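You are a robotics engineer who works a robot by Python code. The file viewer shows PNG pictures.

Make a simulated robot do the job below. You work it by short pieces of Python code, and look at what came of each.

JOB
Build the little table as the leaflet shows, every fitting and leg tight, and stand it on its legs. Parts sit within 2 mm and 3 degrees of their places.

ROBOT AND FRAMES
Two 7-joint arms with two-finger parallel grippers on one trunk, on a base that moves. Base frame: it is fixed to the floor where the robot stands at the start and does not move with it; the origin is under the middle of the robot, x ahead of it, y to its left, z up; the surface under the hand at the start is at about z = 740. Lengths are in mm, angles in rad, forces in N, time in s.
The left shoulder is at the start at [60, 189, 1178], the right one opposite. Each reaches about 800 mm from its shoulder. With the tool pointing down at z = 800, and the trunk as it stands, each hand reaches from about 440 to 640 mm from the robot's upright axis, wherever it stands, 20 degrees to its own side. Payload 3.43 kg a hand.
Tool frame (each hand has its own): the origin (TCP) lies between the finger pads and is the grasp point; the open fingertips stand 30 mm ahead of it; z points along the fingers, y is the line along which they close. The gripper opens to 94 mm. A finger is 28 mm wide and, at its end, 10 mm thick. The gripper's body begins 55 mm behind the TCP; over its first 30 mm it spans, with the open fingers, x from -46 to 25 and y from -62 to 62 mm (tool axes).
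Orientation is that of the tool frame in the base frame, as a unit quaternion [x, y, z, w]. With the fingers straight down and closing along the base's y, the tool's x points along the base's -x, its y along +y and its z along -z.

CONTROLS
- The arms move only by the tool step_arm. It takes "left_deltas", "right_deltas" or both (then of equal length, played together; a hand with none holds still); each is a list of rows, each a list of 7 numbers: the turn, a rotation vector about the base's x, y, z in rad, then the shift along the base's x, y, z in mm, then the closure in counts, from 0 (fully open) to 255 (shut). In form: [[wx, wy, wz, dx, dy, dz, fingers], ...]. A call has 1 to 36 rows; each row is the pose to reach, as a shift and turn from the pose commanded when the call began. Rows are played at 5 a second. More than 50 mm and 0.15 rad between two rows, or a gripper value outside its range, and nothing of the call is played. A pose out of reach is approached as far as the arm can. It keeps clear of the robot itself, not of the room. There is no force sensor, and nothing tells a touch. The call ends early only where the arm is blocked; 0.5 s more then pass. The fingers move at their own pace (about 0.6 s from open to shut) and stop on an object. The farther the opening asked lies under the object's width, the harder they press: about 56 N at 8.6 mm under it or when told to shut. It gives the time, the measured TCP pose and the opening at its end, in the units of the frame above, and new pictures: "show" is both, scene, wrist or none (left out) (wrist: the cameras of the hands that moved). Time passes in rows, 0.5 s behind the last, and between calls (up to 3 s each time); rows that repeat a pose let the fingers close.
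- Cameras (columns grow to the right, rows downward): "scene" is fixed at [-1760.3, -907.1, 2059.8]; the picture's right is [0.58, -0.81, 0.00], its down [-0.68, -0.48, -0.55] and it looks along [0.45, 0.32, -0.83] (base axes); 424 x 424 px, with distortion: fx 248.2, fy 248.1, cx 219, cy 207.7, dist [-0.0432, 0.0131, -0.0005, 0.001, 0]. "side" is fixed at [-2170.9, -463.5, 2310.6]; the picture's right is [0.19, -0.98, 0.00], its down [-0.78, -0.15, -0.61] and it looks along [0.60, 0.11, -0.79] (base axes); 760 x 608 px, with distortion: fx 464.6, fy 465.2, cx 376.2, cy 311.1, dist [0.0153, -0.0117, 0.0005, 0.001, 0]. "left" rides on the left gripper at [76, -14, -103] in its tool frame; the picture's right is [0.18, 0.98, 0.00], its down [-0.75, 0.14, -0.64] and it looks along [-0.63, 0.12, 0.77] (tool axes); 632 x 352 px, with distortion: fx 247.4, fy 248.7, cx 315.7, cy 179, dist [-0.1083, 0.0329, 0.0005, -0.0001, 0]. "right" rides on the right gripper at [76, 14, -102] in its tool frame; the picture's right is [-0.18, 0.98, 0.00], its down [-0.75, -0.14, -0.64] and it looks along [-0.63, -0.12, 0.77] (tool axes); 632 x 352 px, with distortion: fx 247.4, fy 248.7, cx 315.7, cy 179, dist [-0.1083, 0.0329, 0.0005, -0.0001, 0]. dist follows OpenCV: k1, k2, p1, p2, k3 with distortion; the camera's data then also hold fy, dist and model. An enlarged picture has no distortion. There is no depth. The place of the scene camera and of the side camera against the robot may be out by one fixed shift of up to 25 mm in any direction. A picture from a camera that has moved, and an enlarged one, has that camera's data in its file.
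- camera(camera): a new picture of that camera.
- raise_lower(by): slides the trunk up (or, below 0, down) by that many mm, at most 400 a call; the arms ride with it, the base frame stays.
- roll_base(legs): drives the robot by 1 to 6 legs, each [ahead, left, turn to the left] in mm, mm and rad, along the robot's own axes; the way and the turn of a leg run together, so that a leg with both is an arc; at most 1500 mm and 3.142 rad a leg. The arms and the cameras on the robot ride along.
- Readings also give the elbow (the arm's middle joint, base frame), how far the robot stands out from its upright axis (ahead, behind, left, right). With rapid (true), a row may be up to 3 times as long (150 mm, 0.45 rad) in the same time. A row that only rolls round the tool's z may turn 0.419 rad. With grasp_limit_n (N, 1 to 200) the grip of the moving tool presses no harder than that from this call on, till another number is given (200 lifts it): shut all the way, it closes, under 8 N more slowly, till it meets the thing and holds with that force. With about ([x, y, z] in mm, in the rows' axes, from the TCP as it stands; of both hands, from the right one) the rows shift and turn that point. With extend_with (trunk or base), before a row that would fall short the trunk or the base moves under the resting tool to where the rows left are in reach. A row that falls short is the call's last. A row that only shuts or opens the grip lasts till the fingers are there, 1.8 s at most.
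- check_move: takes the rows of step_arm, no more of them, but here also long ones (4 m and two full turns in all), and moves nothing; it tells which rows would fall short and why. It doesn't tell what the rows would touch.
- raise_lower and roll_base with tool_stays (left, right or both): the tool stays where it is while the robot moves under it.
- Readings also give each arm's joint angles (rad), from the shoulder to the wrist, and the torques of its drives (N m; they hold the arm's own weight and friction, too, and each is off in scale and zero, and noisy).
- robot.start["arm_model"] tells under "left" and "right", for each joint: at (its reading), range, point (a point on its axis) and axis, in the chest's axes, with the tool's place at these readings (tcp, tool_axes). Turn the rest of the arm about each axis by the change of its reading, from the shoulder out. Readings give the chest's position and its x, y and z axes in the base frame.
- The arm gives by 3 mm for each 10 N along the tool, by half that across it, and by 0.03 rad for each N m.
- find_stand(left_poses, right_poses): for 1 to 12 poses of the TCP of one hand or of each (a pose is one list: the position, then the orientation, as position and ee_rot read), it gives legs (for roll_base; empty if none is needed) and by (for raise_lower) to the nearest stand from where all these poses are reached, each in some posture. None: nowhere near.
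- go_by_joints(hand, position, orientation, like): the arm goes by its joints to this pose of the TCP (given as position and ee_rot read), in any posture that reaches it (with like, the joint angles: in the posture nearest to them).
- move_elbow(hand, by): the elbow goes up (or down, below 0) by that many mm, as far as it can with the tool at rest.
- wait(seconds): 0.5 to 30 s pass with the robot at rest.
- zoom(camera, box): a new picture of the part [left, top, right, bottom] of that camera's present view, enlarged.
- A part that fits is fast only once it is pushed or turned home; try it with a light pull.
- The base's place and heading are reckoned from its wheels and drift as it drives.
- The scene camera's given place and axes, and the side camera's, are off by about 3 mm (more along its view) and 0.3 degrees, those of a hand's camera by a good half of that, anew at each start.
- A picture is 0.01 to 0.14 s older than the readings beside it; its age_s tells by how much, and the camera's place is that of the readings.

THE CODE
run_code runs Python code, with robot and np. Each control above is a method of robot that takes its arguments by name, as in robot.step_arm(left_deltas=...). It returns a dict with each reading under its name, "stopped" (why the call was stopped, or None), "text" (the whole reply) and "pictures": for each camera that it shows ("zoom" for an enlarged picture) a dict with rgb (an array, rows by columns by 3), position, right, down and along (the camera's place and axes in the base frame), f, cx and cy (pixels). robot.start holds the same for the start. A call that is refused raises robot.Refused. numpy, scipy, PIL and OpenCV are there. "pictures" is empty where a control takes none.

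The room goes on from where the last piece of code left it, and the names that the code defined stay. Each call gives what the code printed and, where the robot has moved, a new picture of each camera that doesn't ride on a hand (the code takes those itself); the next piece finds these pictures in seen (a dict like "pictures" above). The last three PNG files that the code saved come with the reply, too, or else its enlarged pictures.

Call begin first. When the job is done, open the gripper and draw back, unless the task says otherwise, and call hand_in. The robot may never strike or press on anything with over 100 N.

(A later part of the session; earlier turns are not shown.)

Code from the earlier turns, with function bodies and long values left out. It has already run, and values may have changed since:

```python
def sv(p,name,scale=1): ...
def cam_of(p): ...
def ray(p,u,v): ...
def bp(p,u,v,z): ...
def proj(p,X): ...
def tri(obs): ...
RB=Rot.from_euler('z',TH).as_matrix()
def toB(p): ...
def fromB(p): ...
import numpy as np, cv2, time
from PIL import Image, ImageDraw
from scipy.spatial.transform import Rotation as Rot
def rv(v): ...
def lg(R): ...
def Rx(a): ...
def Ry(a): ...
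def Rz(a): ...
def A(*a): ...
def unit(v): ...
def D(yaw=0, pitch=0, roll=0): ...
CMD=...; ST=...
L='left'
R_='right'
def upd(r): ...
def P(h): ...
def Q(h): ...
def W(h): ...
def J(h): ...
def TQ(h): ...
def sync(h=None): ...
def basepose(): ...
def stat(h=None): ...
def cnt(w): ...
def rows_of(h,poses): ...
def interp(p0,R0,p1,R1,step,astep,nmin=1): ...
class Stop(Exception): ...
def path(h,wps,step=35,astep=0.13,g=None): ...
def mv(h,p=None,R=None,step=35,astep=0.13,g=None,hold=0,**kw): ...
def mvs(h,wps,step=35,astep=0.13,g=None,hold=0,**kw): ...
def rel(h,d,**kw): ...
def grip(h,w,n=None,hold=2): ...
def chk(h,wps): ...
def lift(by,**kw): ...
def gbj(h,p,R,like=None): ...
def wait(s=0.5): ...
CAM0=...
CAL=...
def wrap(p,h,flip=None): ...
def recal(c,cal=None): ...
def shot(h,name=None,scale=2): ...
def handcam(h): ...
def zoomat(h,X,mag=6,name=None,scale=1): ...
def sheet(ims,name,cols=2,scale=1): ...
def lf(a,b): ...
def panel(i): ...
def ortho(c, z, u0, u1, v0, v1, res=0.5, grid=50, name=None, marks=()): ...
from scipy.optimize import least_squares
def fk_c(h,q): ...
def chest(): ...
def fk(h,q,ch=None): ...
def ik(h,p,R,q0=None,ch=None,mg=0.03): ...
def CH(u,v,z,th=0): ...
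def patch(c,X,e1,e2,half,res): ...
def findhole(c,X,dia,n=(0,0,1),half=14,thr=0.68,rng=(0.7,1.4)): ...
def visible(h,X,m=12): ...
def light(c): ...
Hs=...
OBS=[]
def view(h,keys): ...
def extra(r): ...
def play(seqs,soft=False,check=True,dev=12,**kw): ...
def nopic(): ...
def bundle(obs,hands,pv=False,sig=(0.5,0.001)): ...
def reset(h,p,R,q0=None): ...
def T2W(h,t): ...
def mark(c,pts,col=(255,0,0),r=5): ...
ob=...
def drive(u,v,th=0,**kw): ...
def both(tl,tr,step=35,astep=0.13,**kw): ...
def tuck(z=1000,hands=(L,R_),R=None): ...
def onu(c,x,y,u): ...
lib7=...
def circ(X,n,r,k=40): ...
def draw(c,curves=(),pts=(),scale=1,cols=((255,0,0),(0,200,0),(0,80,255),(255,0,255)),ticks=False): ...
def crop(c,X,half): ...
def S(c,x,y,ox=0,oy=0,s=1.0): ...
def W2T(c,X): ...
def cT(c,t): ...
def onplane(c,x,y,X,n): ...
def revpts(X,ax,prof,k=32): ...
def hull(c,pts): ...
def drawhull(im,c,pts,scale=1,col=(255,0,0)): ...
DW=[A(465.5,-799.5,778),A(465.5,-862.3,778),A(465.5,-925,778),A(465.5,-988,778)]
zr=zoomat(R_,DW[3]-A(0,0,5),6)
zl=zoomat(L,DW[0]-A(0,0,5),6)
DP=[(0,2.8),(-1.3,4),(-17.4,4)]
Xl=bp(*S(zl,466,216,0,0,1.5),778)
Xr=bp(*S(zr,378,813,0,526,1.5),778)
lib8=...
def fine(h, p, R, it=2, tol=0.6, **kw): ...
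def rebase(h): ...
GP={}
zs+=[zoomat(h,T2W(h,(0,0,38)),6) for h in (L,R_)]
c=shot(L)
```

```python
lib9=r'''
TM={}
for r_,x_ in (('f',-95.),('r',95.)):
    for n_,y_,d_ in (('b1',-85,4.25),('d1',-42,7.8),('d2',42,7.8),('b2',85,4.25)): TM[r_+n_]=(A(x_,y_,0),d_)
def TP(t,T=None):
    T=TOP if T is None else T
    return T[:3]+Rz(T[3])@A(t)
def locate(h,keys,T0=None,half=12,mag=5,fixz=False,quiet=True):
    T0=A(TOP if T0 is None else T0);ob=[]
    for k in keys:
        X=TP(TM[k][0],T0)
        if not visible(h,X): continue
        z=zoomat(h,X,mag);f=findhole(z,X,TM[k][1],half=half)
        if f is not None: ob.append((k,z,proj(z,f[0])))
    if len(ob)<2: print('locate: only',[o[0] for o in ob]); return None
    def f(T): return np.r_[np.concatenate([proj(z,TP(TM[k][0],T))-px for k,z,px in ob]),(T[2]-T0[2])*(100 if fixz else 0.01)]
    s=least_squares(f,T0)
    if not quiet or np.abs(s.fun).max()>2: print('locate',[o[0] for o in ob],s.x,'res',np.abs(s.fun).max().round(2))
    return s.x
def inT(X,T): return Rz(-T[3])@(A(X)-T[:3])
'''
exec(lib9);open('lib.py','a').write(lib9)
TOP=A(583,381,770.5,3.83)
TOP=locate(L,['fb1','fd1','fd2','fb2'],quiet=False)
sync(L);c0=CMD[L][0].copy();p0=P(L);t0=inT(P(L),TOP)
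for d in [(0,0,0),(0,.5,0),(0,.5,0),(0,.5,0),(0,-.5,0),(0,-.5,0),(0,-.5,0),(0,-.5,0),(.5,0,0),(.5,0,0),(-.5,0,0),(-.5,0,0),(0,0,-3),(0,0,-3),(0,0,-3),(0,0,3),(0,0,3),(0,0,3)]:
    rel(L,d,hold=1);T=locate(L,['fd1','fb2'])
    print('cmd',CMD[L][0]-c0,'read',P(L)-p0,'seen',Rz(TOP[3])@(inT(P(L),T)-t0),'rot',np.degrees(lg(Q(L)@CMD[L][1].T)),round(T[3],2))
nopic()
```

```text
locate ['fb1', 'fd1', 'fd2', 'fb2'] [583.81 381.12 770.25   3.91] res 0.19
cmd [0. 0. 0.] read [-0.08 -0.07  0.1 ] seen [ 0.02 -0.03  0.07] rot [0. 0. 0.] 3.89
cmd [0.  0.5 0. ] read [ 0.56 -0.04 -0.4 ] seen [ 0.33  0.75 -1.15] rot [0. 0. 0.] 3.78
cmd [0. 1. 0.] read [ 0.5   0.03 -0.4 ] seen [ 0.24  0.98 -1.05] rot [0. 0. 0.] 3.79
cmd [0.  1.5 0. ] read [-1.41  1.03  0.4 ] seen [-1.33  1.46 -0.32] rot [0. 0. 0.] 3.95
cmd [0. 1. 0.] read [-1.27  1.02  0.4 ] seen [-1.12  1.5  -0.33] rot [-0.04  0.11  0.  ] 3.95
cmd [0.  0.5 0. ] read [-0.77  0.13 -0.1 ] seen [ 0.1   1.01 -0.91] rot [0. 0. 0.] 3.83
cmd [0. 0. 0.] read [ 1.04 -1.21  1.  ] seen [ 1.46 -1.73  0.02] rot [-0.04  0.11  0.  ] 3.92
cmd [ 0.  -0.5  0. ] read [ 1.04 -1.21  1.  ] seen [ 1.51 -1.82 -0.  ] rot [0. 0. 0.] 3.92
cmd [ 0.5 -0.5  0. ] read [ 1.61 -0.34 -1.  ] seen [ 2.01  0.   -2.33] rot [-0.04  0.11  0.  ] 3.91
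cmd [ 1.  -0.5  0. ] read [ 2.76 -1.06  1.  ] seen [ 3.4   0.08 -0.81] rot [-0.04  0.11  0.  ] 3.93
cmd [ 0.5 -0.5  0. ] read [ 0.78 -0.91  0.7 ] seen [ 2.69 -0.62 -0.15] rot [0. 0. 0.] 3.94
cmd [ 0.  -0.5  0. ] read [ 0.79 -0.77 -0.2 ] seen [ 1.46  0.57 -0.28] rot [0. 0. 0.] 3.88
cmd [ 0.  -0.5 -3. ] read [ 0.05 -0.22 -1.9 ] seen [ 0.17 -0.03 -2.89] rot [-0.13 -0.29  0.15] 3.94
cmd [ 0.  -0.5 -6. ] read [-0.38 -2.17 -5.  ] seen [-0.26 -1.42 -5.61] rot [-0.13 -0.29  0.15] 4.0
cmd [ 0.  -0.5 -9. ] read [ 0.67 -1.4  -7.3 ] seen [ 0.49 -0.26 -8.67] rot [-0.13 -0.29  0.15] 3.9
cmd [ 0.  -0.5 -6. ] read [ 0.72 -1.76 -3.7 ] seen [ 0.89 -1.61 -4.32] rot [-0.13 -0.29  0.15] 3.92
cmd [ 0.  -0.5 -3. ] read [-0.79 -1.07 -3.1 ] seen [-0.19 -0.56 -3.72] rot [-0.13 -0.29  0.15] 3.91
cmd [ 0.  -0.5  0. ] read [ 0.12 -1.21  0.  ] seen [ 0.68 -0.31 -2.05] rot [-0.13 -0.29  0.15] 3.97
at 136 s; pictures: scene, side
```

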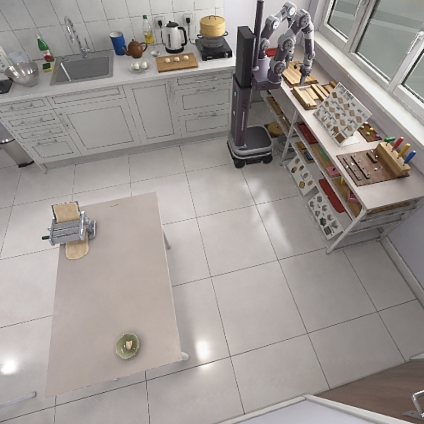

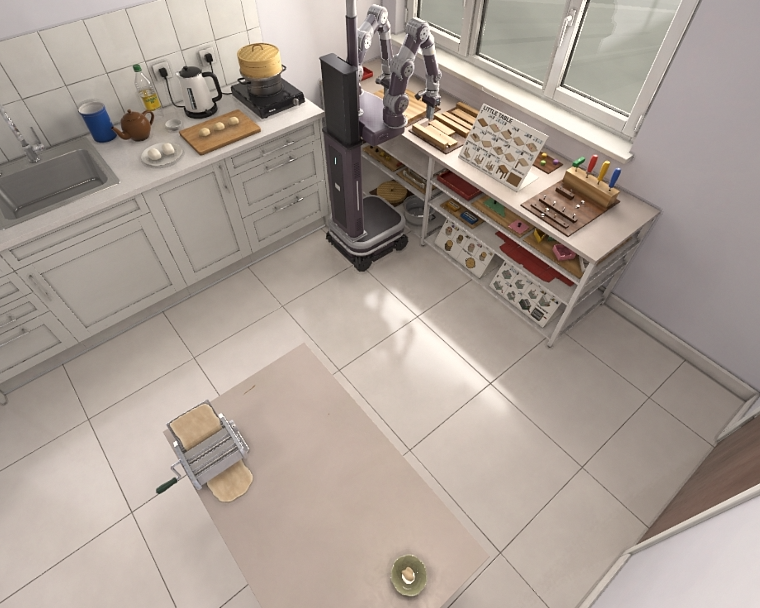

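```python
def rep(tag):
    T=locate(L,['fd1','fb2']);print(tag,'cmd',CMD[L][0]-c0,'read',P(L)-p0,'seen',Rz(TOP[3])@(inT(P(L),T)-t0),'t',ST['clock'])
for i in range(3): rel(L,(0,0,0));rep('zero')
wait(2);rep('wait')
rel(L,(0,0,0),hold=8);rep('zero8')
for i in range(8): rel(L,(0,.2,0));rep('.2')
for i in range(5): rel(L,(0,0,-.3));rep('z.3')
for i in range(4): rel(L,(0,-2,0),step=.25);rep('slow2')
nopic()
```

```text
zero cmd [ 0.  -0.5  0. ] read [ 0.34 -1.16 -0.1 ] seen [ 0.74 -0.28 -2.14] t 136.6
zero cmd [ 0.  -0.5  0. ] read [ 0.2  -1.15 -0.1 ] seen [ 0.67 -0.24 -2.12] t 136.9
zero cmd [ 0.  -0.5  0. ] read [ 0.34 -1.16 -0.1 ] seen [ 0.79 -0.31 -2.15] t 137.2
wait cmd [ 0.  -0.5  0. ] read [ 0.34 -1.16 -0.1 ] seen [ 0.77 -0.31 -2.15] t 139.2
zero8 cmd [ 0.  -0.5  0. ] read [ 0.34 -1.16 -0.1 ] seen [ 0.77 -0.31 -2.15] t 141.1
.2 cmd [ 0.  -0.3  0. ] read [ 0.34 -1.16 -0.1 ] seen [ 0.78 -0.31 -2.16] t 141.4
.2 cmd [ 0.  -0.1  0. ] read [ 0.34 -1.16 -0.1 ] seen [ 0.77 -0.31 -2.15] t 141.7
.2 cmd [0.  0.1 0. ] read [ 0.34 -1.16 -0.1 ] seen [ 0.77 -0.31 -2.15] t 142.0
.2 cmd [0.  0.3 0. ] read [ 0.34 -1.16 -0.1 ] seen [ 0.78 -0.31 -2.14] t 142.3
.2 cmd [0.  0.5 0. ] read [ 0.34 -1.16 -0.1 ] seen [ 0.78 -0.31 -2.15] t 142.6
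.2 cmd [0.  0.7 0. ] read [ 0.15 -0.79  0.  ] seen [ 0.71 -0.03 -2.06] t 143.1
.2 cmd [0.  0.9 0. ] read [-0.05  0.22  1.8 ] seen [0.52 2.07 0.14] t 143.5
.2 cmd [0.  1.1 0. ] read [-0.23  0.73  2.  ] seen [0.35 2.56 0.28] t 143.9
z.3 cmd [ 0.   1.1 -0.3] read [-0.94  0.64  0.8 ] seen [-0.46  2.63 -0.84] t 144.1
z.3 cmd [ 0.   1.1 -0.6] read [-0.88  0.56  0.8 ] seen [-0.41  2.53 -0.82] t 144.4
z.3 cmd [ 0.   1.1 -0.9] read [-1.57  0.76  0.1 ] seen [-1.64  1.62 -0.63] t 145.1
z.3 cmd [ 0.   1.1 -1.2] read [-1.56  0.9   0.2 ] seen [-1.66  1.89 -0.54] t 145.3
z.3 cmd [ 0.   1.1 -1.5] read [-1.56  0.9   0.2 ] seen [-1.69  1.92 -0.57] t 145.6
slow2 cmd [ 0.  -0.9 -1.5] read [-0.12 -0.63 -1.4 ] seen [-0.22  0.65 -2.91] t 147.3
slow2 cmd [ 0.  -2.9 -1.5] read [ 0.58 -4.51 -0.5 ] seen [ 0.97 -3.59 -0.78] t 149.4
slow2 cmd [ 0.  -4.9 -1.5] read [ 0.16 -5.26 -2.  ] seen [ 0.88 -5.62 -2.4 ] t 151.1
slow2 cmd [ 0.  -6.9 -1.5] read [-0.23 -6.65 -1.2 ] seen [-0.04 -6.34 -1.57] t 152.8
at 153 s; pictures: scene, side
```

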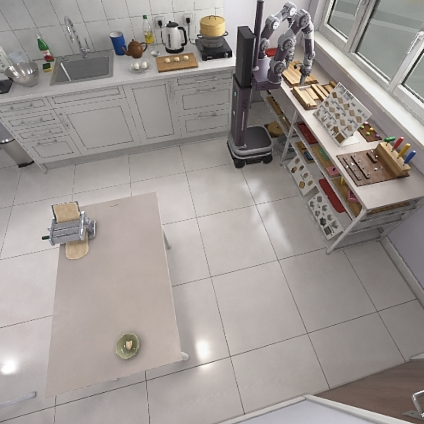

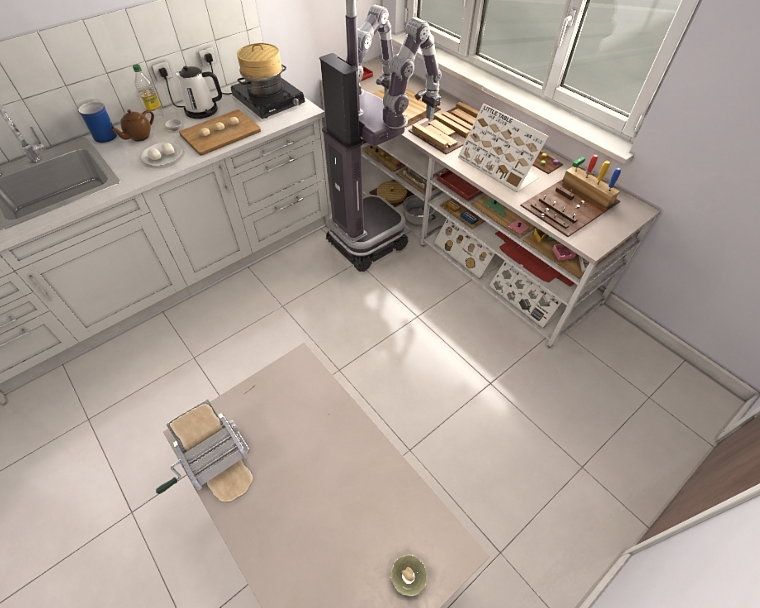

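```python
def lift(by,**kw):
    r=upd(robot.raise_lower(by=float(by),**kw))
    if r['stopped'] or extra(r): print('LIFT',r['stopped'],extra(r)); sync()
    elif not kw:
        for h in (L,R_): CMD[h]=(CMD[h][0]+A(0,0,by),CMD[h][1])
    return r
rep('start')
for b in (-2,-2,-5,-1,10,-5,5):
    lift(b);rep('lift %g'%b);print(ST['chest position'])
nopic()
```

```text
start cmd [ 0.  -6.9 -1.5] read [-0.23 -6.65 -1.2 ] seen [-0.04 -6.34 -1.58] t 152.8
lift -2 cmd [ 0.  -6.9 -3.5] read [-0.06 -7.3  -3.2 ] seen [ 0.79 -7.36 -2.68] t 153.4
[146.2, 27.6, 1100.9]
lift -2 cmd [ 0.  -6.9 -5.5] read [-2.05 -8.21 -4.9 ] seen [-2.22 -6.5  -5.57] t 154.2
[147.0, 27.7, 1097.4]
lift -5 cmd [  0.   -6.9 -10.5] read [-1.29 -7.56 -9.4 ] seen [  0.65  -6.07 -10.6 ] t 155.1
[144.4, 27.3, 1092.2]
lift -1 cmd [  0.   -6.9 -11.5] read [  0.47  -6.84 -10.  ] seen [  0.33  -7.24 -10.88] t 155.8
[144.7, 27.2, 1092.2]
lift 10 cmd [ 0.  -6.9 -1.5] read [ 0.99 -7.45 -1.9 ] seen [ 1.65 -7.64 -2.25] t 156.6
[146.8, 26.4, 1100.4]
lift -5 cmd [ 0.  -6.9 -6.5] read [ 0.19 -6.82 -5.9 ] seen [ 0.53 -6.47 -7.14] t 157.2
[146.2, 27.6, 1096.7]
lift 5 cmd [ 0.  -6.9 -1.5] read [-0.9  -7.09 -2.2 ] seen [-1.19 -7.11 -1.67] t 158.0
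[147.5, 26.9, 1101.0]
at 158 s; pictures: scene, side
```

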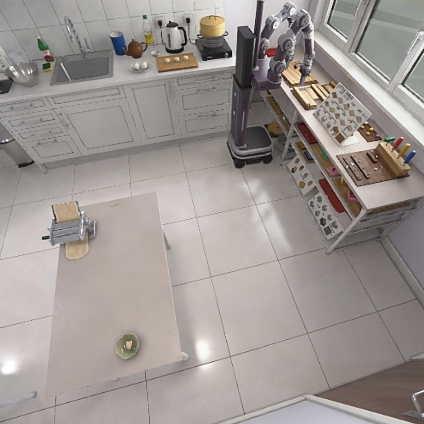

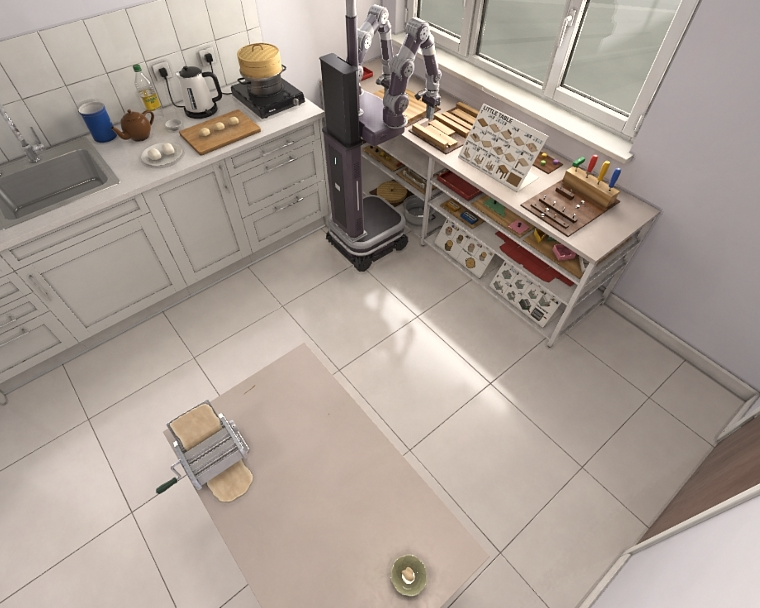

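```python
seenv=set()
for h,v,k,c,px in OBS:
    if v in seenv or v>8: continue
    seenv.add(v);print(h,v,W2T(c,c['raw']['position']),(c['tR'].T@c['raw']['along']).round(4))
for i in range(8):
    rel(L,(0,0,2*(-1)**i),hold=2);z=zoomat(L,TP(TM['fd1'][0]),5);f=findhole(z,TP(TM['fd1'][0]),7.8);o,r=ray(z,*proj(z,f[0]));r=z['tR'].T@r
    p,R,_=fk(L,J(L))
    print(P(L)-CMD[L][0],'ray*200',r[:2]/r[2]*185,'fk',p-CMD[L][0],np.round(J(L),3).tolist(),ST['chest position'])
nopic()
```

```text
left 1 [  75.31  -15.   -102.15] [-0.63  0.12  0.77]
left 2 [  74.81  -14.79 -103.32] [-0.63  0.12  0.77]
left 3 [  76.    -15.96 -102.91] [-0.63  0.12  0.77]
left 4 [  76.93  -13.95 -102.26] [-0.63  0.12  0.77]
left 5 [  78.18  -13.39 -101.22] [-0.63  0.12  0.77]
left 6 [  74.5   -12.22 -101.9 ] [-0.63  0.12  0.77]
left 7 [  75.36  -13.87 -102.71] [-0.63  0.12  0.77]
left 8 [  75.14  -16.53 -102.07] [-0.63  0.12  0.77]
[-0.07 -0.54 -0.8 ] ray*200 [-99.8  -22.63] fk [-0.16  0.97  1.21] [0.218, 0.541, 0.34, 2.026, 0.012, 0.232, -0.225] [147.5, 26.9, 1101.0]
[-0.33 -0.24 -0.7 ] ray*200 [-101.2  -23. ] fk [-0.79  0.72  1.06] [0.218, 0.545, 0.344, 2.025, 0.012, 0.225, -0.225] [147.4, 26.8, 1101.0]
[-0.65 -0.64  1.1 ] ray*200 [-99.63 -23.14] fk [-0.65  0.82  0.66] [0.218, 0.543, 0.34, 2.025, 0.012, 0.234, -0.225] [147.4, 26.9, 1101.0]
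[-0.67  0.    0.8 ] ray*200 [-100.54  -23.08] fk [-0.05  1.44  1.73] [0.22, 0.545, 0.342, 2.023, 0.014, 0.229, -0.227] [147.4, 26.8, 1101.0]
[-0.3  -1.66  0.4 ] ray*200 [-100.01  -22.87] fk [-0.57  0.85  0.73] [0.218, 0.541, 0.342, 2.026, 0.012, 0.23, -0.225] [147.4, 26.9, 1101.0]
[-0.53 -0.01  0.5 ] ray*200 [-101.11  -23.82] fk [-0.49  1.56  2.18] [0.22, 0.543, 0.342, 2.025, 0.012, 0.229, -0.227] [147.5, 26.9, 1101.0]
[-1.06  0.46  1.  ] ray*200 [-100.64  -23.69] fk [-0.51  1.5   1.96] [0.22, 0.538, 0.34, 2.028, 0.012, 0.232, -0.227] [147.4, 26.9, 1101.0]
[-0.57 -0.57  2.3 ] ray*200 [-101.59  -23.57] fk [-0.82  0.8   1.61] [0.218, 0.543, 0.344, 2.026, 0.012, 0.225, -0.225] [147.4, 26.9, 1101.0]
at 164 s; pictures: scene, side
```

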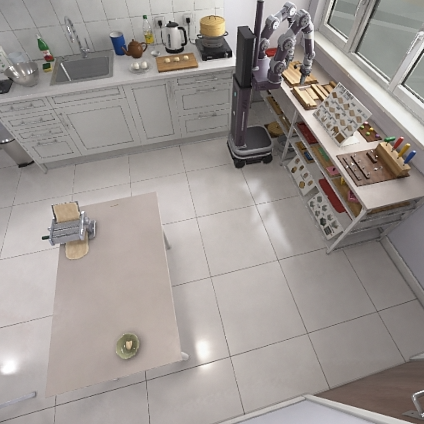

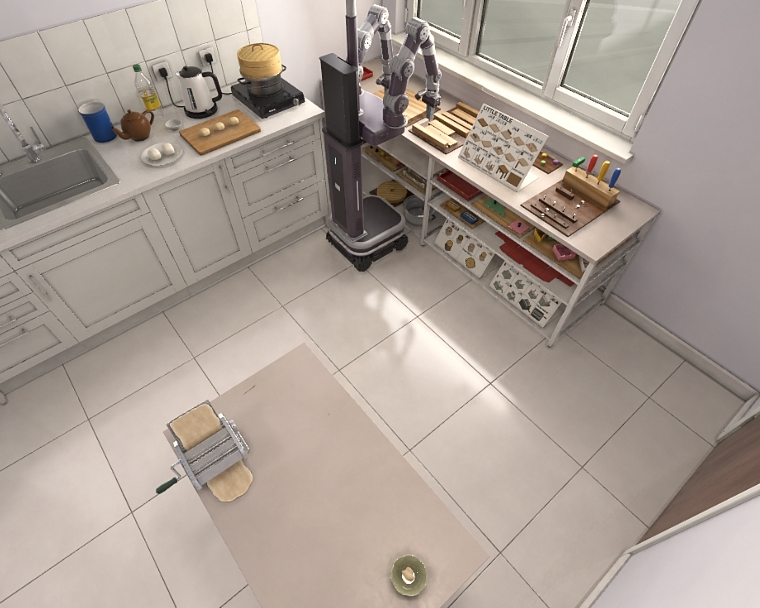

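```python
EX0={}
for h in (L,R_):
    vs={o[1]:o[3] for o in OBS if o[0]==h}.values()
    pos=np.mean([W2T(c,c['raw']['position']) for c in vs],0)
    Ms=[c['tR'].T@np.stack([-c['raw']['right'],-c['raw']['down'],c['raw']['along']],1) for c in vs]
    Rm=Rot.from_matrix(Ms).mean().as_matrix();print(h,pos,np.round(Rm.T,4).tolist(),np.std([lg(M@Rm.T) for M in Ms],0)*1e3)
    EX0[h]=(CAM0[h][0].copy(),Rm)
lib10=r'''
def setcam(c,tp,tR,ex=None):
    c=dict(c);o,M=ex or EX[c['h']];M=tR@M;s=-1 if c['flip'] else 1
    c.update(tp=A(tp),tR=tR,position=tp+tR@o,right=s*M[:,0],down=s*M[:,1],along=M[:,2]);return c
USECMD=[True]
def wrap(p,h,flip=None):
    c=dict(p); c['rgb']=np.asarray(p['rgb']).astype(np.uint8)
    for k in('position','right','down','along'): c[k]=RB.T@A(p[k])
    c['h']=h
    if flip is None: flip=h in(L,R_)
    if flip:
        Hh,Ww=c['rgb'].shape[:2]; c['rgb']=c['rgb'][::-1,::-1].copy(); c['right']=-c['right'];c['down']=-c['down'];c['cx']=Ww-1-c['cx'];c['cy']=Hh-1-c['cy']
        if c.get('dist') is not None: c['dist']=A(c['dist'])*A(1,1,-1,-1,1)
    c['flip']=flip
    c['raw']={k:c[k].copy() for k in('position','right','down','along')}
    if h in(L,R_):
        c['rp']=P(h);c['rR']=Q(h)
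        return setcam(c,*(CMD[h] if USECMD[0] else (P(h),Q(h))))
    return c
def handcam(h):
    if h not in (L,R_): return wrap(robot.start['pictures'][h],h)
    c=dict(h=h,flip=False,f=247.4,fy=248.7,cx=315.7,cy=179.,dist=A(-0.1083,0.0329,0.0005,-0.0001,0))
    return setcam(c,*(CMD[h] if USECMD[0] else (P(h),Q(h))))
def T2W(h,t): return CMD[h][0]+CMD[h][1]@A(t)
'''
exec(lib10);open('lib.py','a').write(lib10)
for h in (L,R_):
    def f(y):
        res=[]
        for c,w,sx,sy,px in ob[h]:
            cc=setcam(c,c['tp'],c['tR'],(EX0[h][0]+y[:3],rv(CAL[h][3:])@EX0[h][1]));X=c['tp']+c['tR']@A(sx*y[3],sy*(w/2+y[4]),30)
            res+=list(proj(cc,X)-(A(px)+.5)/1.3+.5)
        return res
    s=least_squares(f,[0,0,0,13,1]);print(h,s.x,s.fun,CAL[h][:3])
```

```text
left [  75.78  -14.68 -101.83] [[0.1845, 0.9828, -0.0008], [-0.7532, 0.1408, -0.6425], [-0.6314, 0.1192, 0.7663]] [1.29 0.83 0.89]
right [  75.86   14.36 -101.48] [[-0.1838, 0.983, 0.0003], [-0.7531, -0.1406, -0.6427], [-0.6317, -0.1184, 0.7661]] [0.79 1.83 1.22]
left [ 1.96 -3.48 -2.27 13.76  0.97] [ 0.36 -0.44  0.99 -2.45 -0.19  1.16  0.43  2.55 -0.81 -0.72 -0.82 -0.45] [ 2.1 -3.4 -3.3]
right [-4.15 -0.69  3.4  14.    0.95] [-0.07 -2.48  0.28  1.08  0.6   1.61  0.06 -1.25 -0.45  0.7  -0.5   0.52] [-4.5 -1.4  3. ]
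at 164 s; pictures: none, as the robot has not moved
```

```python
EX={L:(EX0[L][0]+A(1.96,-3.48,-2.4),rv(CAL[L][3:])@EX0[L][1]),R_:(EX0[R_][0]+A(-4.2,-0.75,3.3),rv(CAL[R_][3:])@EX0[R_][1])}
import pickle;pickle.dump(EX,open('EX.pkl','wb'))
T0=locate(L,['fb1','fd1','fd2','fb2'],quiet=False)
for d in [(0,.5,0),(0,.5,0),(0,.5,0),(0,.5,0),(0,-.5,0),(0,-.5,0),(0,-.5,0),(0,-.5,0),(.5,0,0),(.5,0,0),(.5,0,0),(-.5,0,0),(-.5,0,0),(-.5,0,0),(0,0,-3),(0,0,-3),(0,0,-3),(0,0,9),(0,5,0),(0,-5,0),(5,0,0),(-5,0,0)]:
    rel(L,d,hold=1);T=locate(L,['fd1','fb2'])
    print(d,'actual-cmd',Rz(T0[3])@(inT(CMD[L][0],T)-inT(CMD[L][0],T0)),round(T[3]-T0[3],2))
nopic()
```

```text
locate ['fb1', 'fd1', 'fd2', 'fb2'] [583.9  382.68 769.97   3.72] res 0.31
(0, 0.5, 0) actual-cmd [0.06 0.8  0.02] -0.04
(0, 0.5, 0) actual-cmd [0.08 0.41 0.03] -0.01
(0, 0.5, 0) actual-cmd [ 0.09 -0.09  0.01] -0.02
(0, 0.5, 0) actual-cmd [-0.06  0.15 -0.75] -0.02
(0, -0.5, 0) actual-cmd [ 0.67  1.02 -0.47] -0.02
(0, -0.5, 0) actual-cmd [ 0.31  0.93 -0.32] -0.01
(0, -0.5, 0) actual-cmd [ 0.97  0.55 -0.16] 0.01
(0, -0.5, 0) actual-cmd [ 0.91  1.15 -0.16] -0.01
(0.5, 0, 0) actual-cmd [ 0.43  1.16 -0.16] -0.02
(0.5, 0, 0) actual-cmd [ 0.69  0.29 -1.06] 0.0
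(0.5, 0, 0) actual-cmd [ 0.83  0.5  -0.85] -0.01
(-0.5, 0, 0) actual-cmd [ 1.37  0.5  -0.87] -0.02
(-0.5, 0, 0) actual-cmd [ 0.85  1.14 -0.75] -0.03
(-0.5, 0, 0) actual-cmd [ 1.26  1.16 -0.71] -0.01
(0, 0, -3) actual-cmd [ 1.09  0.61 -0.59] 0.0
(0, 0, -3) actual-cmd [ 0.75  1.04 -0.61] -0.04
(0, 0, -3) actual-cmd [ 1.21  0.15 -0.56] -0.01
(0, 0, 9) actual-cmd [ 0.93 -0.23  0.2 ] 0.0
(0, 5, 0) actual-cmd [0.99 0.7  0.37] -0.09
(0, -5, 0) actual-cmd [0.64 0.87 0.63] 0.08
(5, 0, 0) actual-cmd [ 0.99  0.12 -0.15] 0.01
(-5, 0, 0) actual-cmd [1.16 0.02 0.05] -0.0
at 175 s; pictures: scene, side
```

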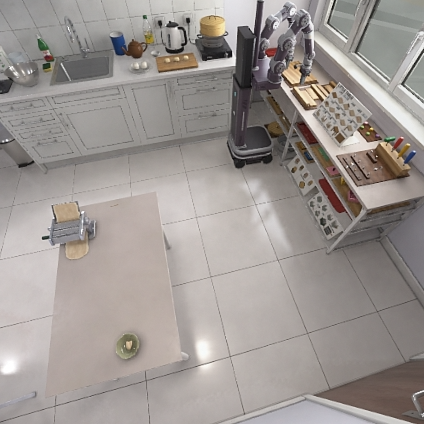

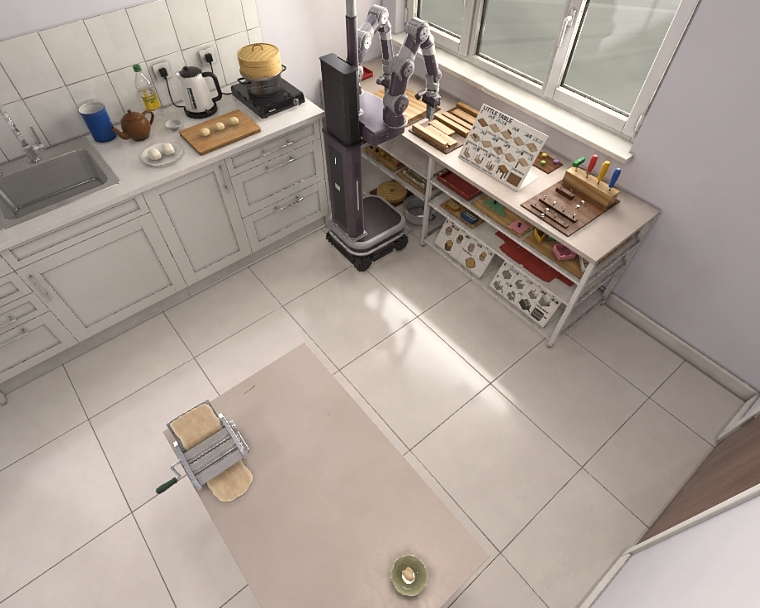

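```python
HELD={}
for h,top,hole,ox,zz in ((L,(348,160),(348,281),0,18),(R_,(1216,191),(1217,318),821.6,19)):
    c=setcam(GP[h],A(0,0,0),np.eye(3))
    a=onplane(*S(c,*top,ox,0,1.3),(0,0,zz),(0,0,1));b=onplane(*S(c,*hole,ox,0,1.3),(0,0,zz+17.4),(0,0,1));print(h,a,b)
    HELD[h]=A(b[0],0,zz+30)
TOP=T0
def hover(h,key,gap,R,keys,it=2):
    global TOP
    for i in range(it):
        mv(h,TP(TM[key][0])+A(0,0,gap)-R@HELD[h],R,hold=1,step=25)
        T=locate(h,keys)
        if T is None: break
        TOP=T;e=TP(TM[key][0])+A(0,0,gap)-T2W(h,HELD[h]);print('hover err',e)
        if np.linalg.norm(e[:2])<0.3: break
RD=D(3.8)
hover(L,'fd2',4,RD,['fd1','fb2','fb1'])
TL=TOP.copy()
mvs(R_,[(A(480,150,900),D()),(A(520,245,850),D())],hold=1)
c=shot(R_,'r.png');TR=locate(R_,['fb1','fd1'],quiet=False)
zr=zoomat(R_,TP(TM['fd2'][0],TR)+A(0,0,8),6);zl=zoomat(L,TP(TM['fd2'][0],TL),6)
DPf=[(0,2.8),(-1.3,4),(-28.7,4),(-30,2.8)]
def ov(z,T,key,gap,prof,s=1.3):
    X=TP(TM[key][0],T)
    return drawhull(draw(z,[circ(X,(0,0,1),TM[key][1]/2)],scale=s),z,revpts(X+A(0,0,gap),(0,0,-1),prof),s,(0,0,255))
sheet([ov(zl,TL,'fd2',4,DPf),ov(zr,TR,'fd2',4,DPf)],'z1.png',2)
```

```text
left [-0.41 -0.3  18.  ] [ 0.36 -0.19 35.4 ]
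right [-1.37  0.69 19.  ] [-0.53  0.88 36.4 ]
hover err [-0.72 -1.48 -0.8 ]
hover err [-0.37  0.72  0.03]
locate ['fb1', 'fd1'] [582.73 381.05 770.97   3.79] res 0.02
at 180 s; pictures: scene, side, r.png, z1.png
```

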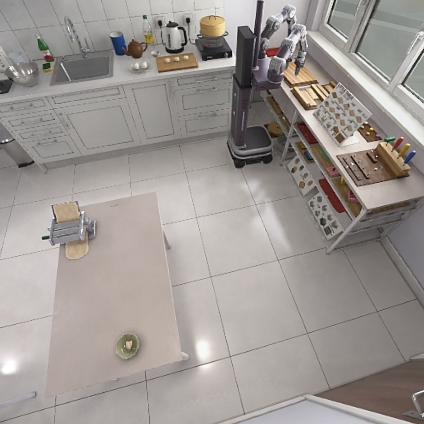

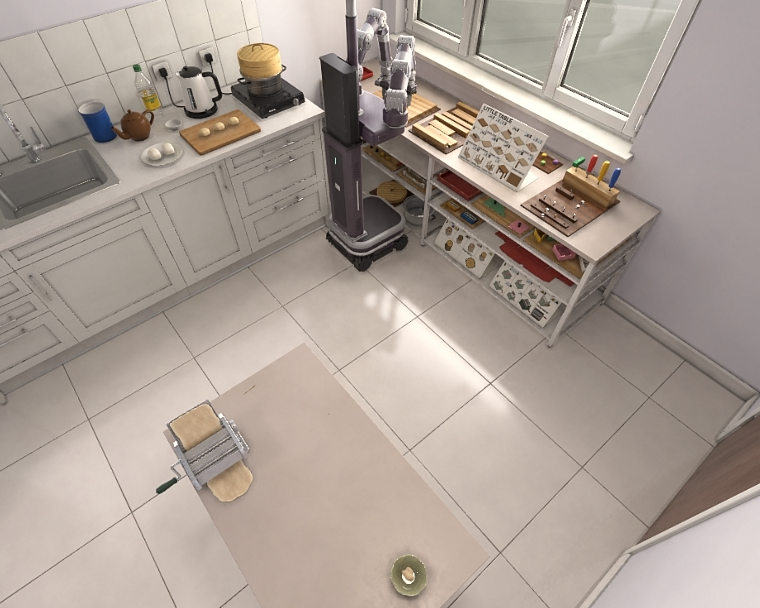

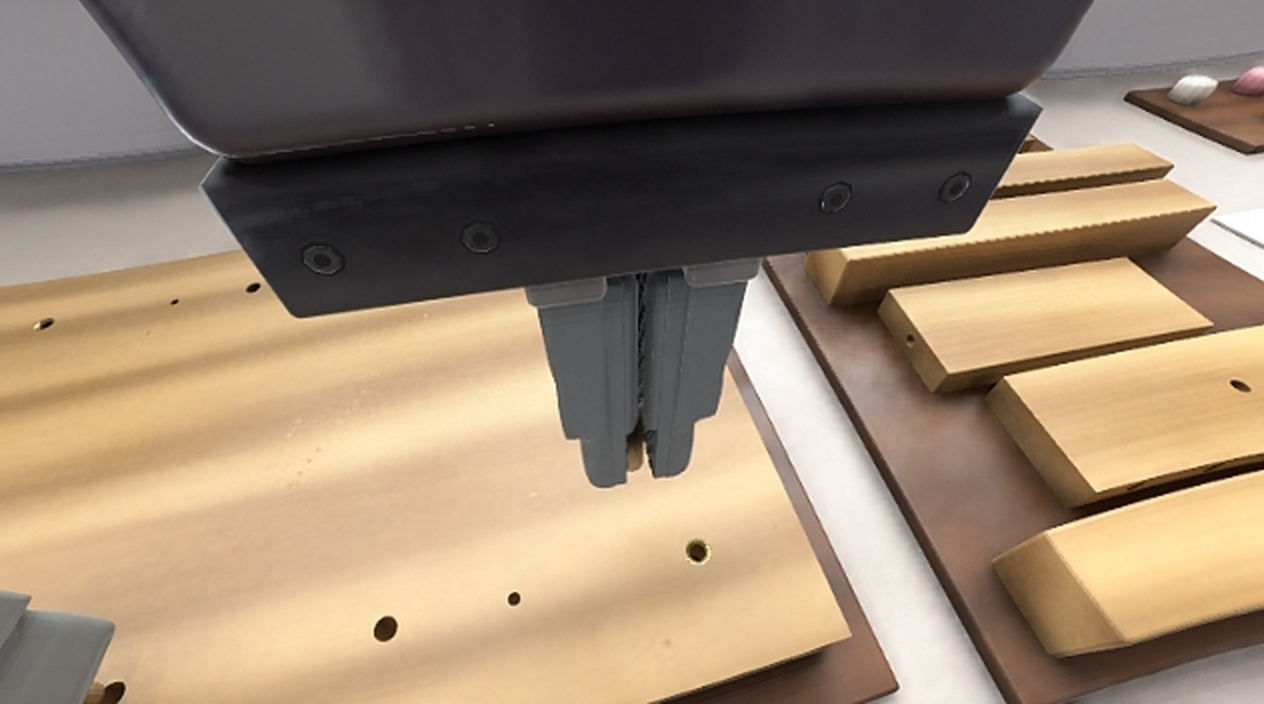

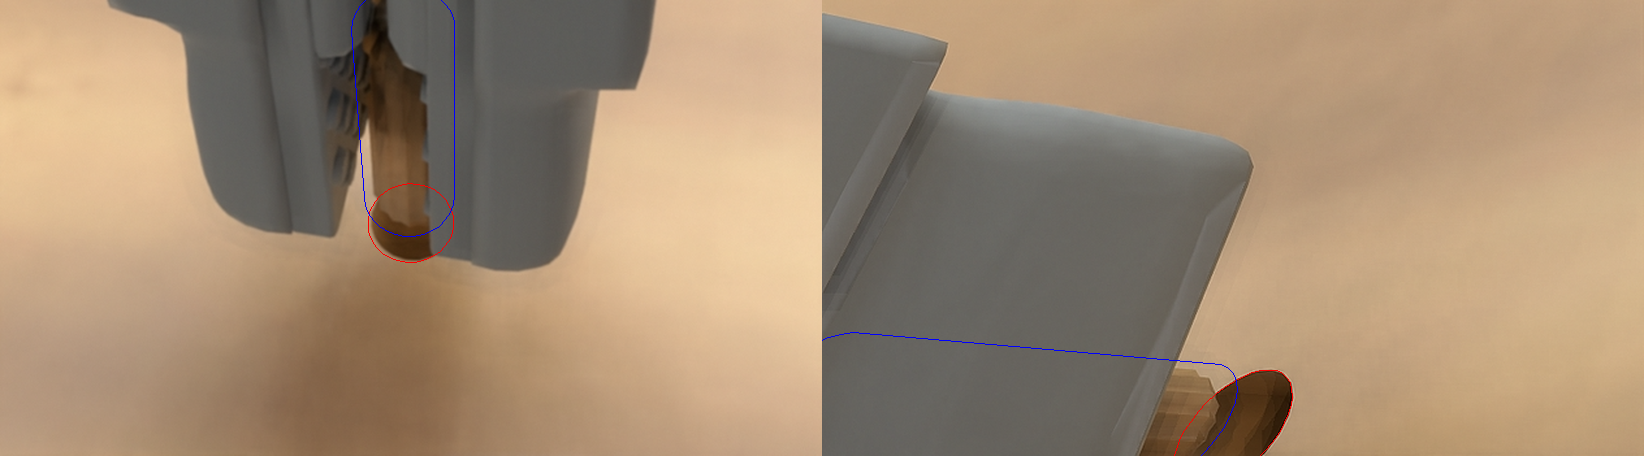

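```python
mv(R_,A(455,240,835),D(),hold=1)
hover(L,'fd2',2,RD,['fd1','fb2'],1);TL=TOP.copy()
TR=locate(R_,['fb1','fd1'],quiet=False)
zr=zoomat(R_,TP(TM['fd2'][0],TR)+A(0,0,8),6);zl=zoomat(L,TP(TM['fd2'][0],TL),6)
DPf=[(0,2.6),(-2,4),(-28,4),(-30,2.6)]
sheet([ov(zl,TL,'fd2',2,DPf),ov(zr,TR,'fd2',2,DPf)],'z1.png',2);print(TQ(L))
```

```text
hover err [-0.07 -0.73  1.12]
locate ['fb1', 'fd1'] [582.3  382.36 771.55   3.79] res 0.01
[  0.37 -15.15  -5.08  -2.4   -0.07   0.04   0.05]
at 181 s; pictures: scene, side, z1.png
```

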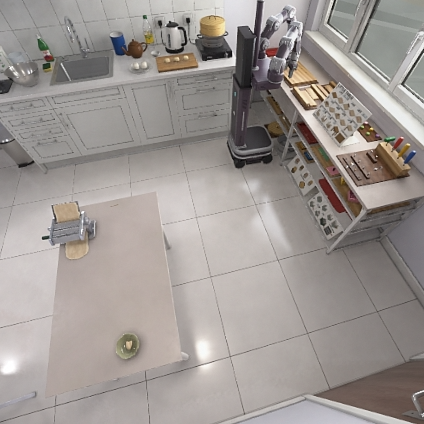

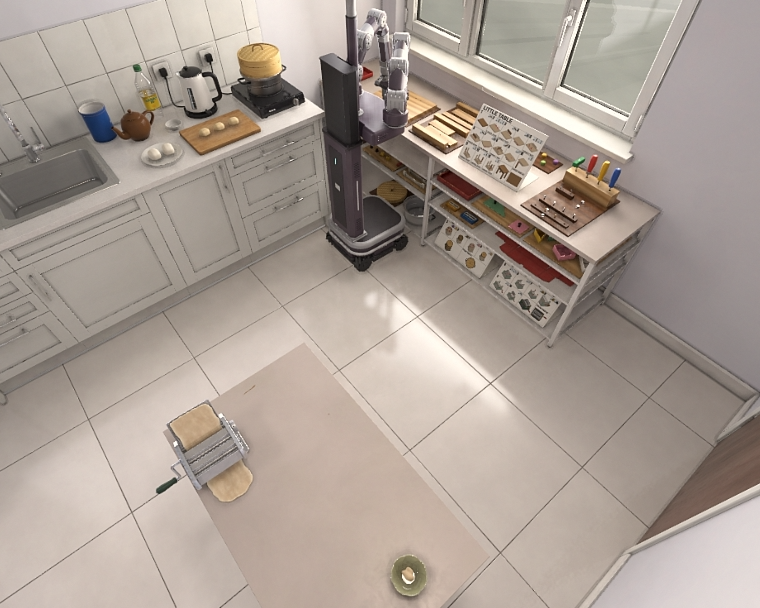

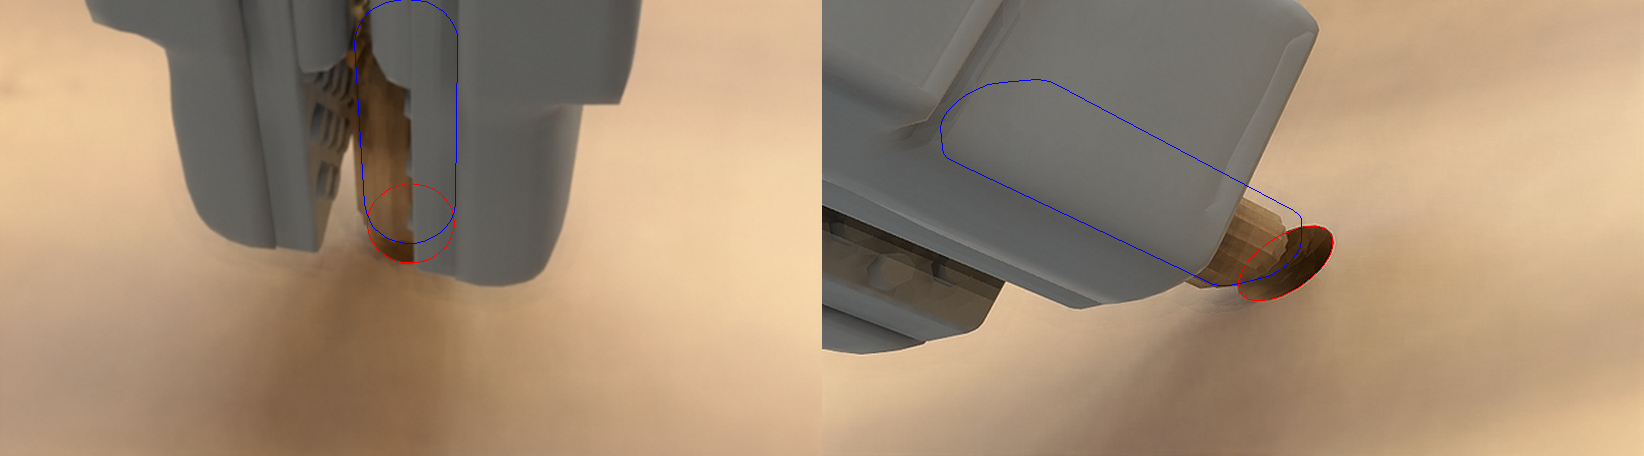

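```python
lib11=r'''
def jac(h,q=None):
    q=J(h) if q is None else q;p,R,_=fk(h,q);M=np.zeros((6,7))
    for i in range(7):
        d=q.copy();d[i]+=1e-4;p2,R2,_=fk(h,d);M[:3,i]=(p2-p)/1e-4/1000;M[3:,i]=lg(R2@R.T)/1e-4
    return M
T0Q={}
def tare(h): T0Q[h]=TQ(h)
def force(h):
    # force that the hand exerts (N), from the drive torques
    M=jac(h);w=A(1,1,1,1,3,3,3);d=TQ(h)-T0Q[h]
    Aa=np.vstack([(M.T*w[:,None]),np.diag([.01,.01,.01,.5,.5,.5])]);x=np.linalg.lstsq(Aa,np.r_[d*w,np.zeros(6)],rcond=None)[0]
    return x[:3]
def dev(h): return P(h)-CMD[h][0]
'''
exec(lib11);open('lib.py','a').write(lib11)
rel(L,(0.7,-0.5,0),hold=1);tare(L);print(dev(L))
for i in range(6):
    rel(L,(0,0,-2),step=2,hold=1);T=locate(L,['fd1','fb2']);print(i,'dev',dev(L),'F',force(L),'tip',inT(T2W(L,HELD[L]),T)-TM['fd2'][0])
    if dev(L)[2]>6: break
zr=zoomat(R_,TP(TM['fd2'][0],TR)+A(0,0,8),6);zl=zoomat(L,TP(TM['fd2'][0],TL),6)
sheet([zl,zr],'z1.png',2)
```

```text
[-0.97 -0.06  1.39]
0 dev [-1.68 -0.14  0.09] F [0.49 0.87 0.37] tip [-0.31 -0.39 -0.82]
1 dev [-0.13 -0.26  0.29] F [-2.22  0.43  2.12] tip [-0.24 -0.36 -3.52]
2 dev [-0.48 -1.09  1.69] F [-2.37  0.33 -0.02] tip [ 0.58  0.05 -4.53]
3 dev [-0.95  1.15  3.09] F [ 0.77  1.18 -5.74] tip [ 0.6   0.03 -5.98]
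4 dev [-0.1   0.16  2.09] F [ 0.34  1.13 -9.27] tip [ 0.54  0.04 -6.86]
5 dev [0.75 0.1  3.99] F [  0.76   1.38 -12.79] tip [ 0.52  0.07 -8.06]
at 185 s; pictures: scene, side, z1.png
```

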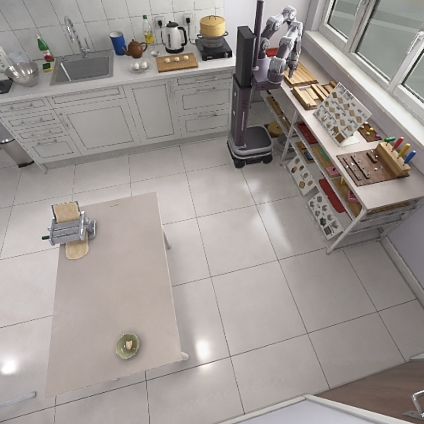

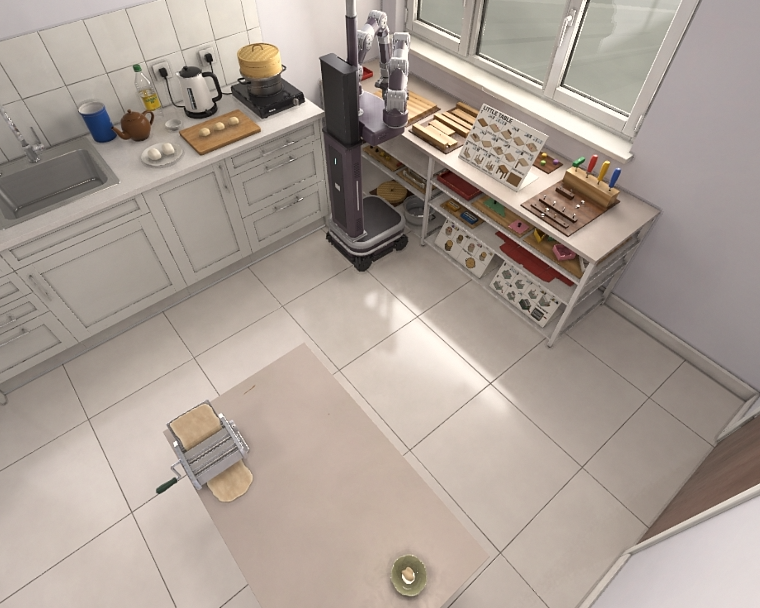

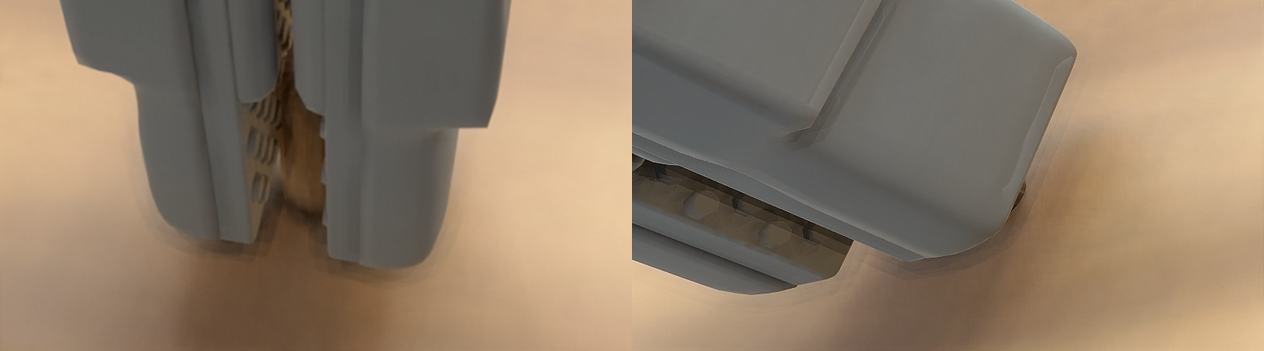

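```python
for i in range(9):
    rel(L,(0,0,-2),step=2,hold=1);T=locate(L,['fd1','fb2']);F=force(L);print(i,'dev',dev(L),'F',F,'tip',inT(T2W(L,HELD[L]),T)-TM['fd2'][0])
    if -F[2]>38 or dev(L)[2]>11: break
nopic()
```

```text
0 dev [-0.02  0.23  4.99] F [  1.09   2.21 -15.4 ] tip [ 0.52  0.1  -9.21]
1 dev [0.71 0.6  5.79] F [  1.52   0.86 -17.08] tip [  0.53   0.1  -10.5 ]
2 dev [-0.2  -0.19  6.49] F [  1.41   1.   -18.32] tip [  0.59   0.11 -11.32]
3 dev [0.67 0.03 8.99] F [  1.85   1.28 -20.87] tip [  0.68   0.13 -12.14]
4 dev [-0.86  1.35  8.29] F [  1.86   0.81 -22.11] tip [  0.75   0.13 -13.2 ]
5 dev [ 0.49 -0.52 10.19] F [  2.83   1.3  -26.68] tip [  0.83   0.13 -14.15]
6 dev [ 0.4   0.19 10.69] F [  2.6    1.12 -28.94] tip [  0.89   0.14 -15.26]
7 dev [-0.09 -0.62 11.39] F [  3.39   0.8  -30.93] tip [  0.94   0.15 -16.59]
at 189 s; pictures: scene, side
```

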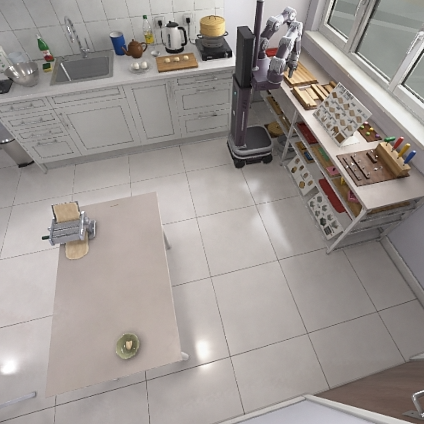

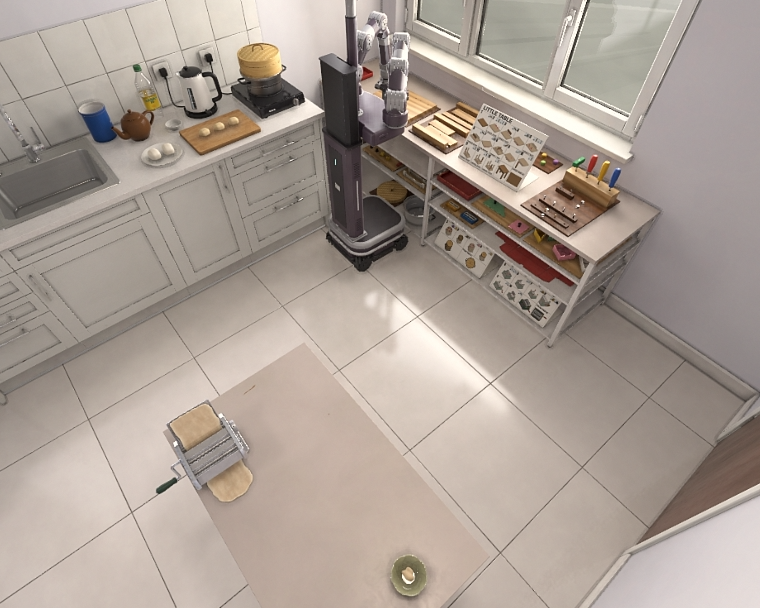

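```python
rel(L,(0,0,10),step=5,hold=1);print(force(L),dev(L))
grip(L,30,hold=3);rel(L,(0,0,35),hold=2)
TL=locate(L,['fd1','fb2','fb1'],quiet=False)
zr=zoomat(R_,TP(TM['fd2'][0],TR)+A(0,0,8),6);zl=zoomat(L,TP(TM['fd2'][0],TL)+A(0,0,8),6)
def ovd(z,T,key,hgt,s=1.3):
    X=TP(TM[key][0],T)
    return drawhull(draw(z,[circ(X+A(0,0,hgt),(0,0,1),2.6)],scale=s),z,revpts(X,(0,0,1),[(0,4),(hgt-2,4),(hgt,2.6)]),s,(0,0,255))
sheet([ovd(zl,TL,'fd2',15),ovd(zr,TR,'fd2',15)],'z1.png',2)
```

```text
[-3.38  1.4   0.28] [0.04 0.15 0.89]
locate ['fd1', 'fb2', 'fb1'] [582.77 382.4  770.95   3.89] res 0.14
at 192 s; pictures: scene, side, z1.png
```

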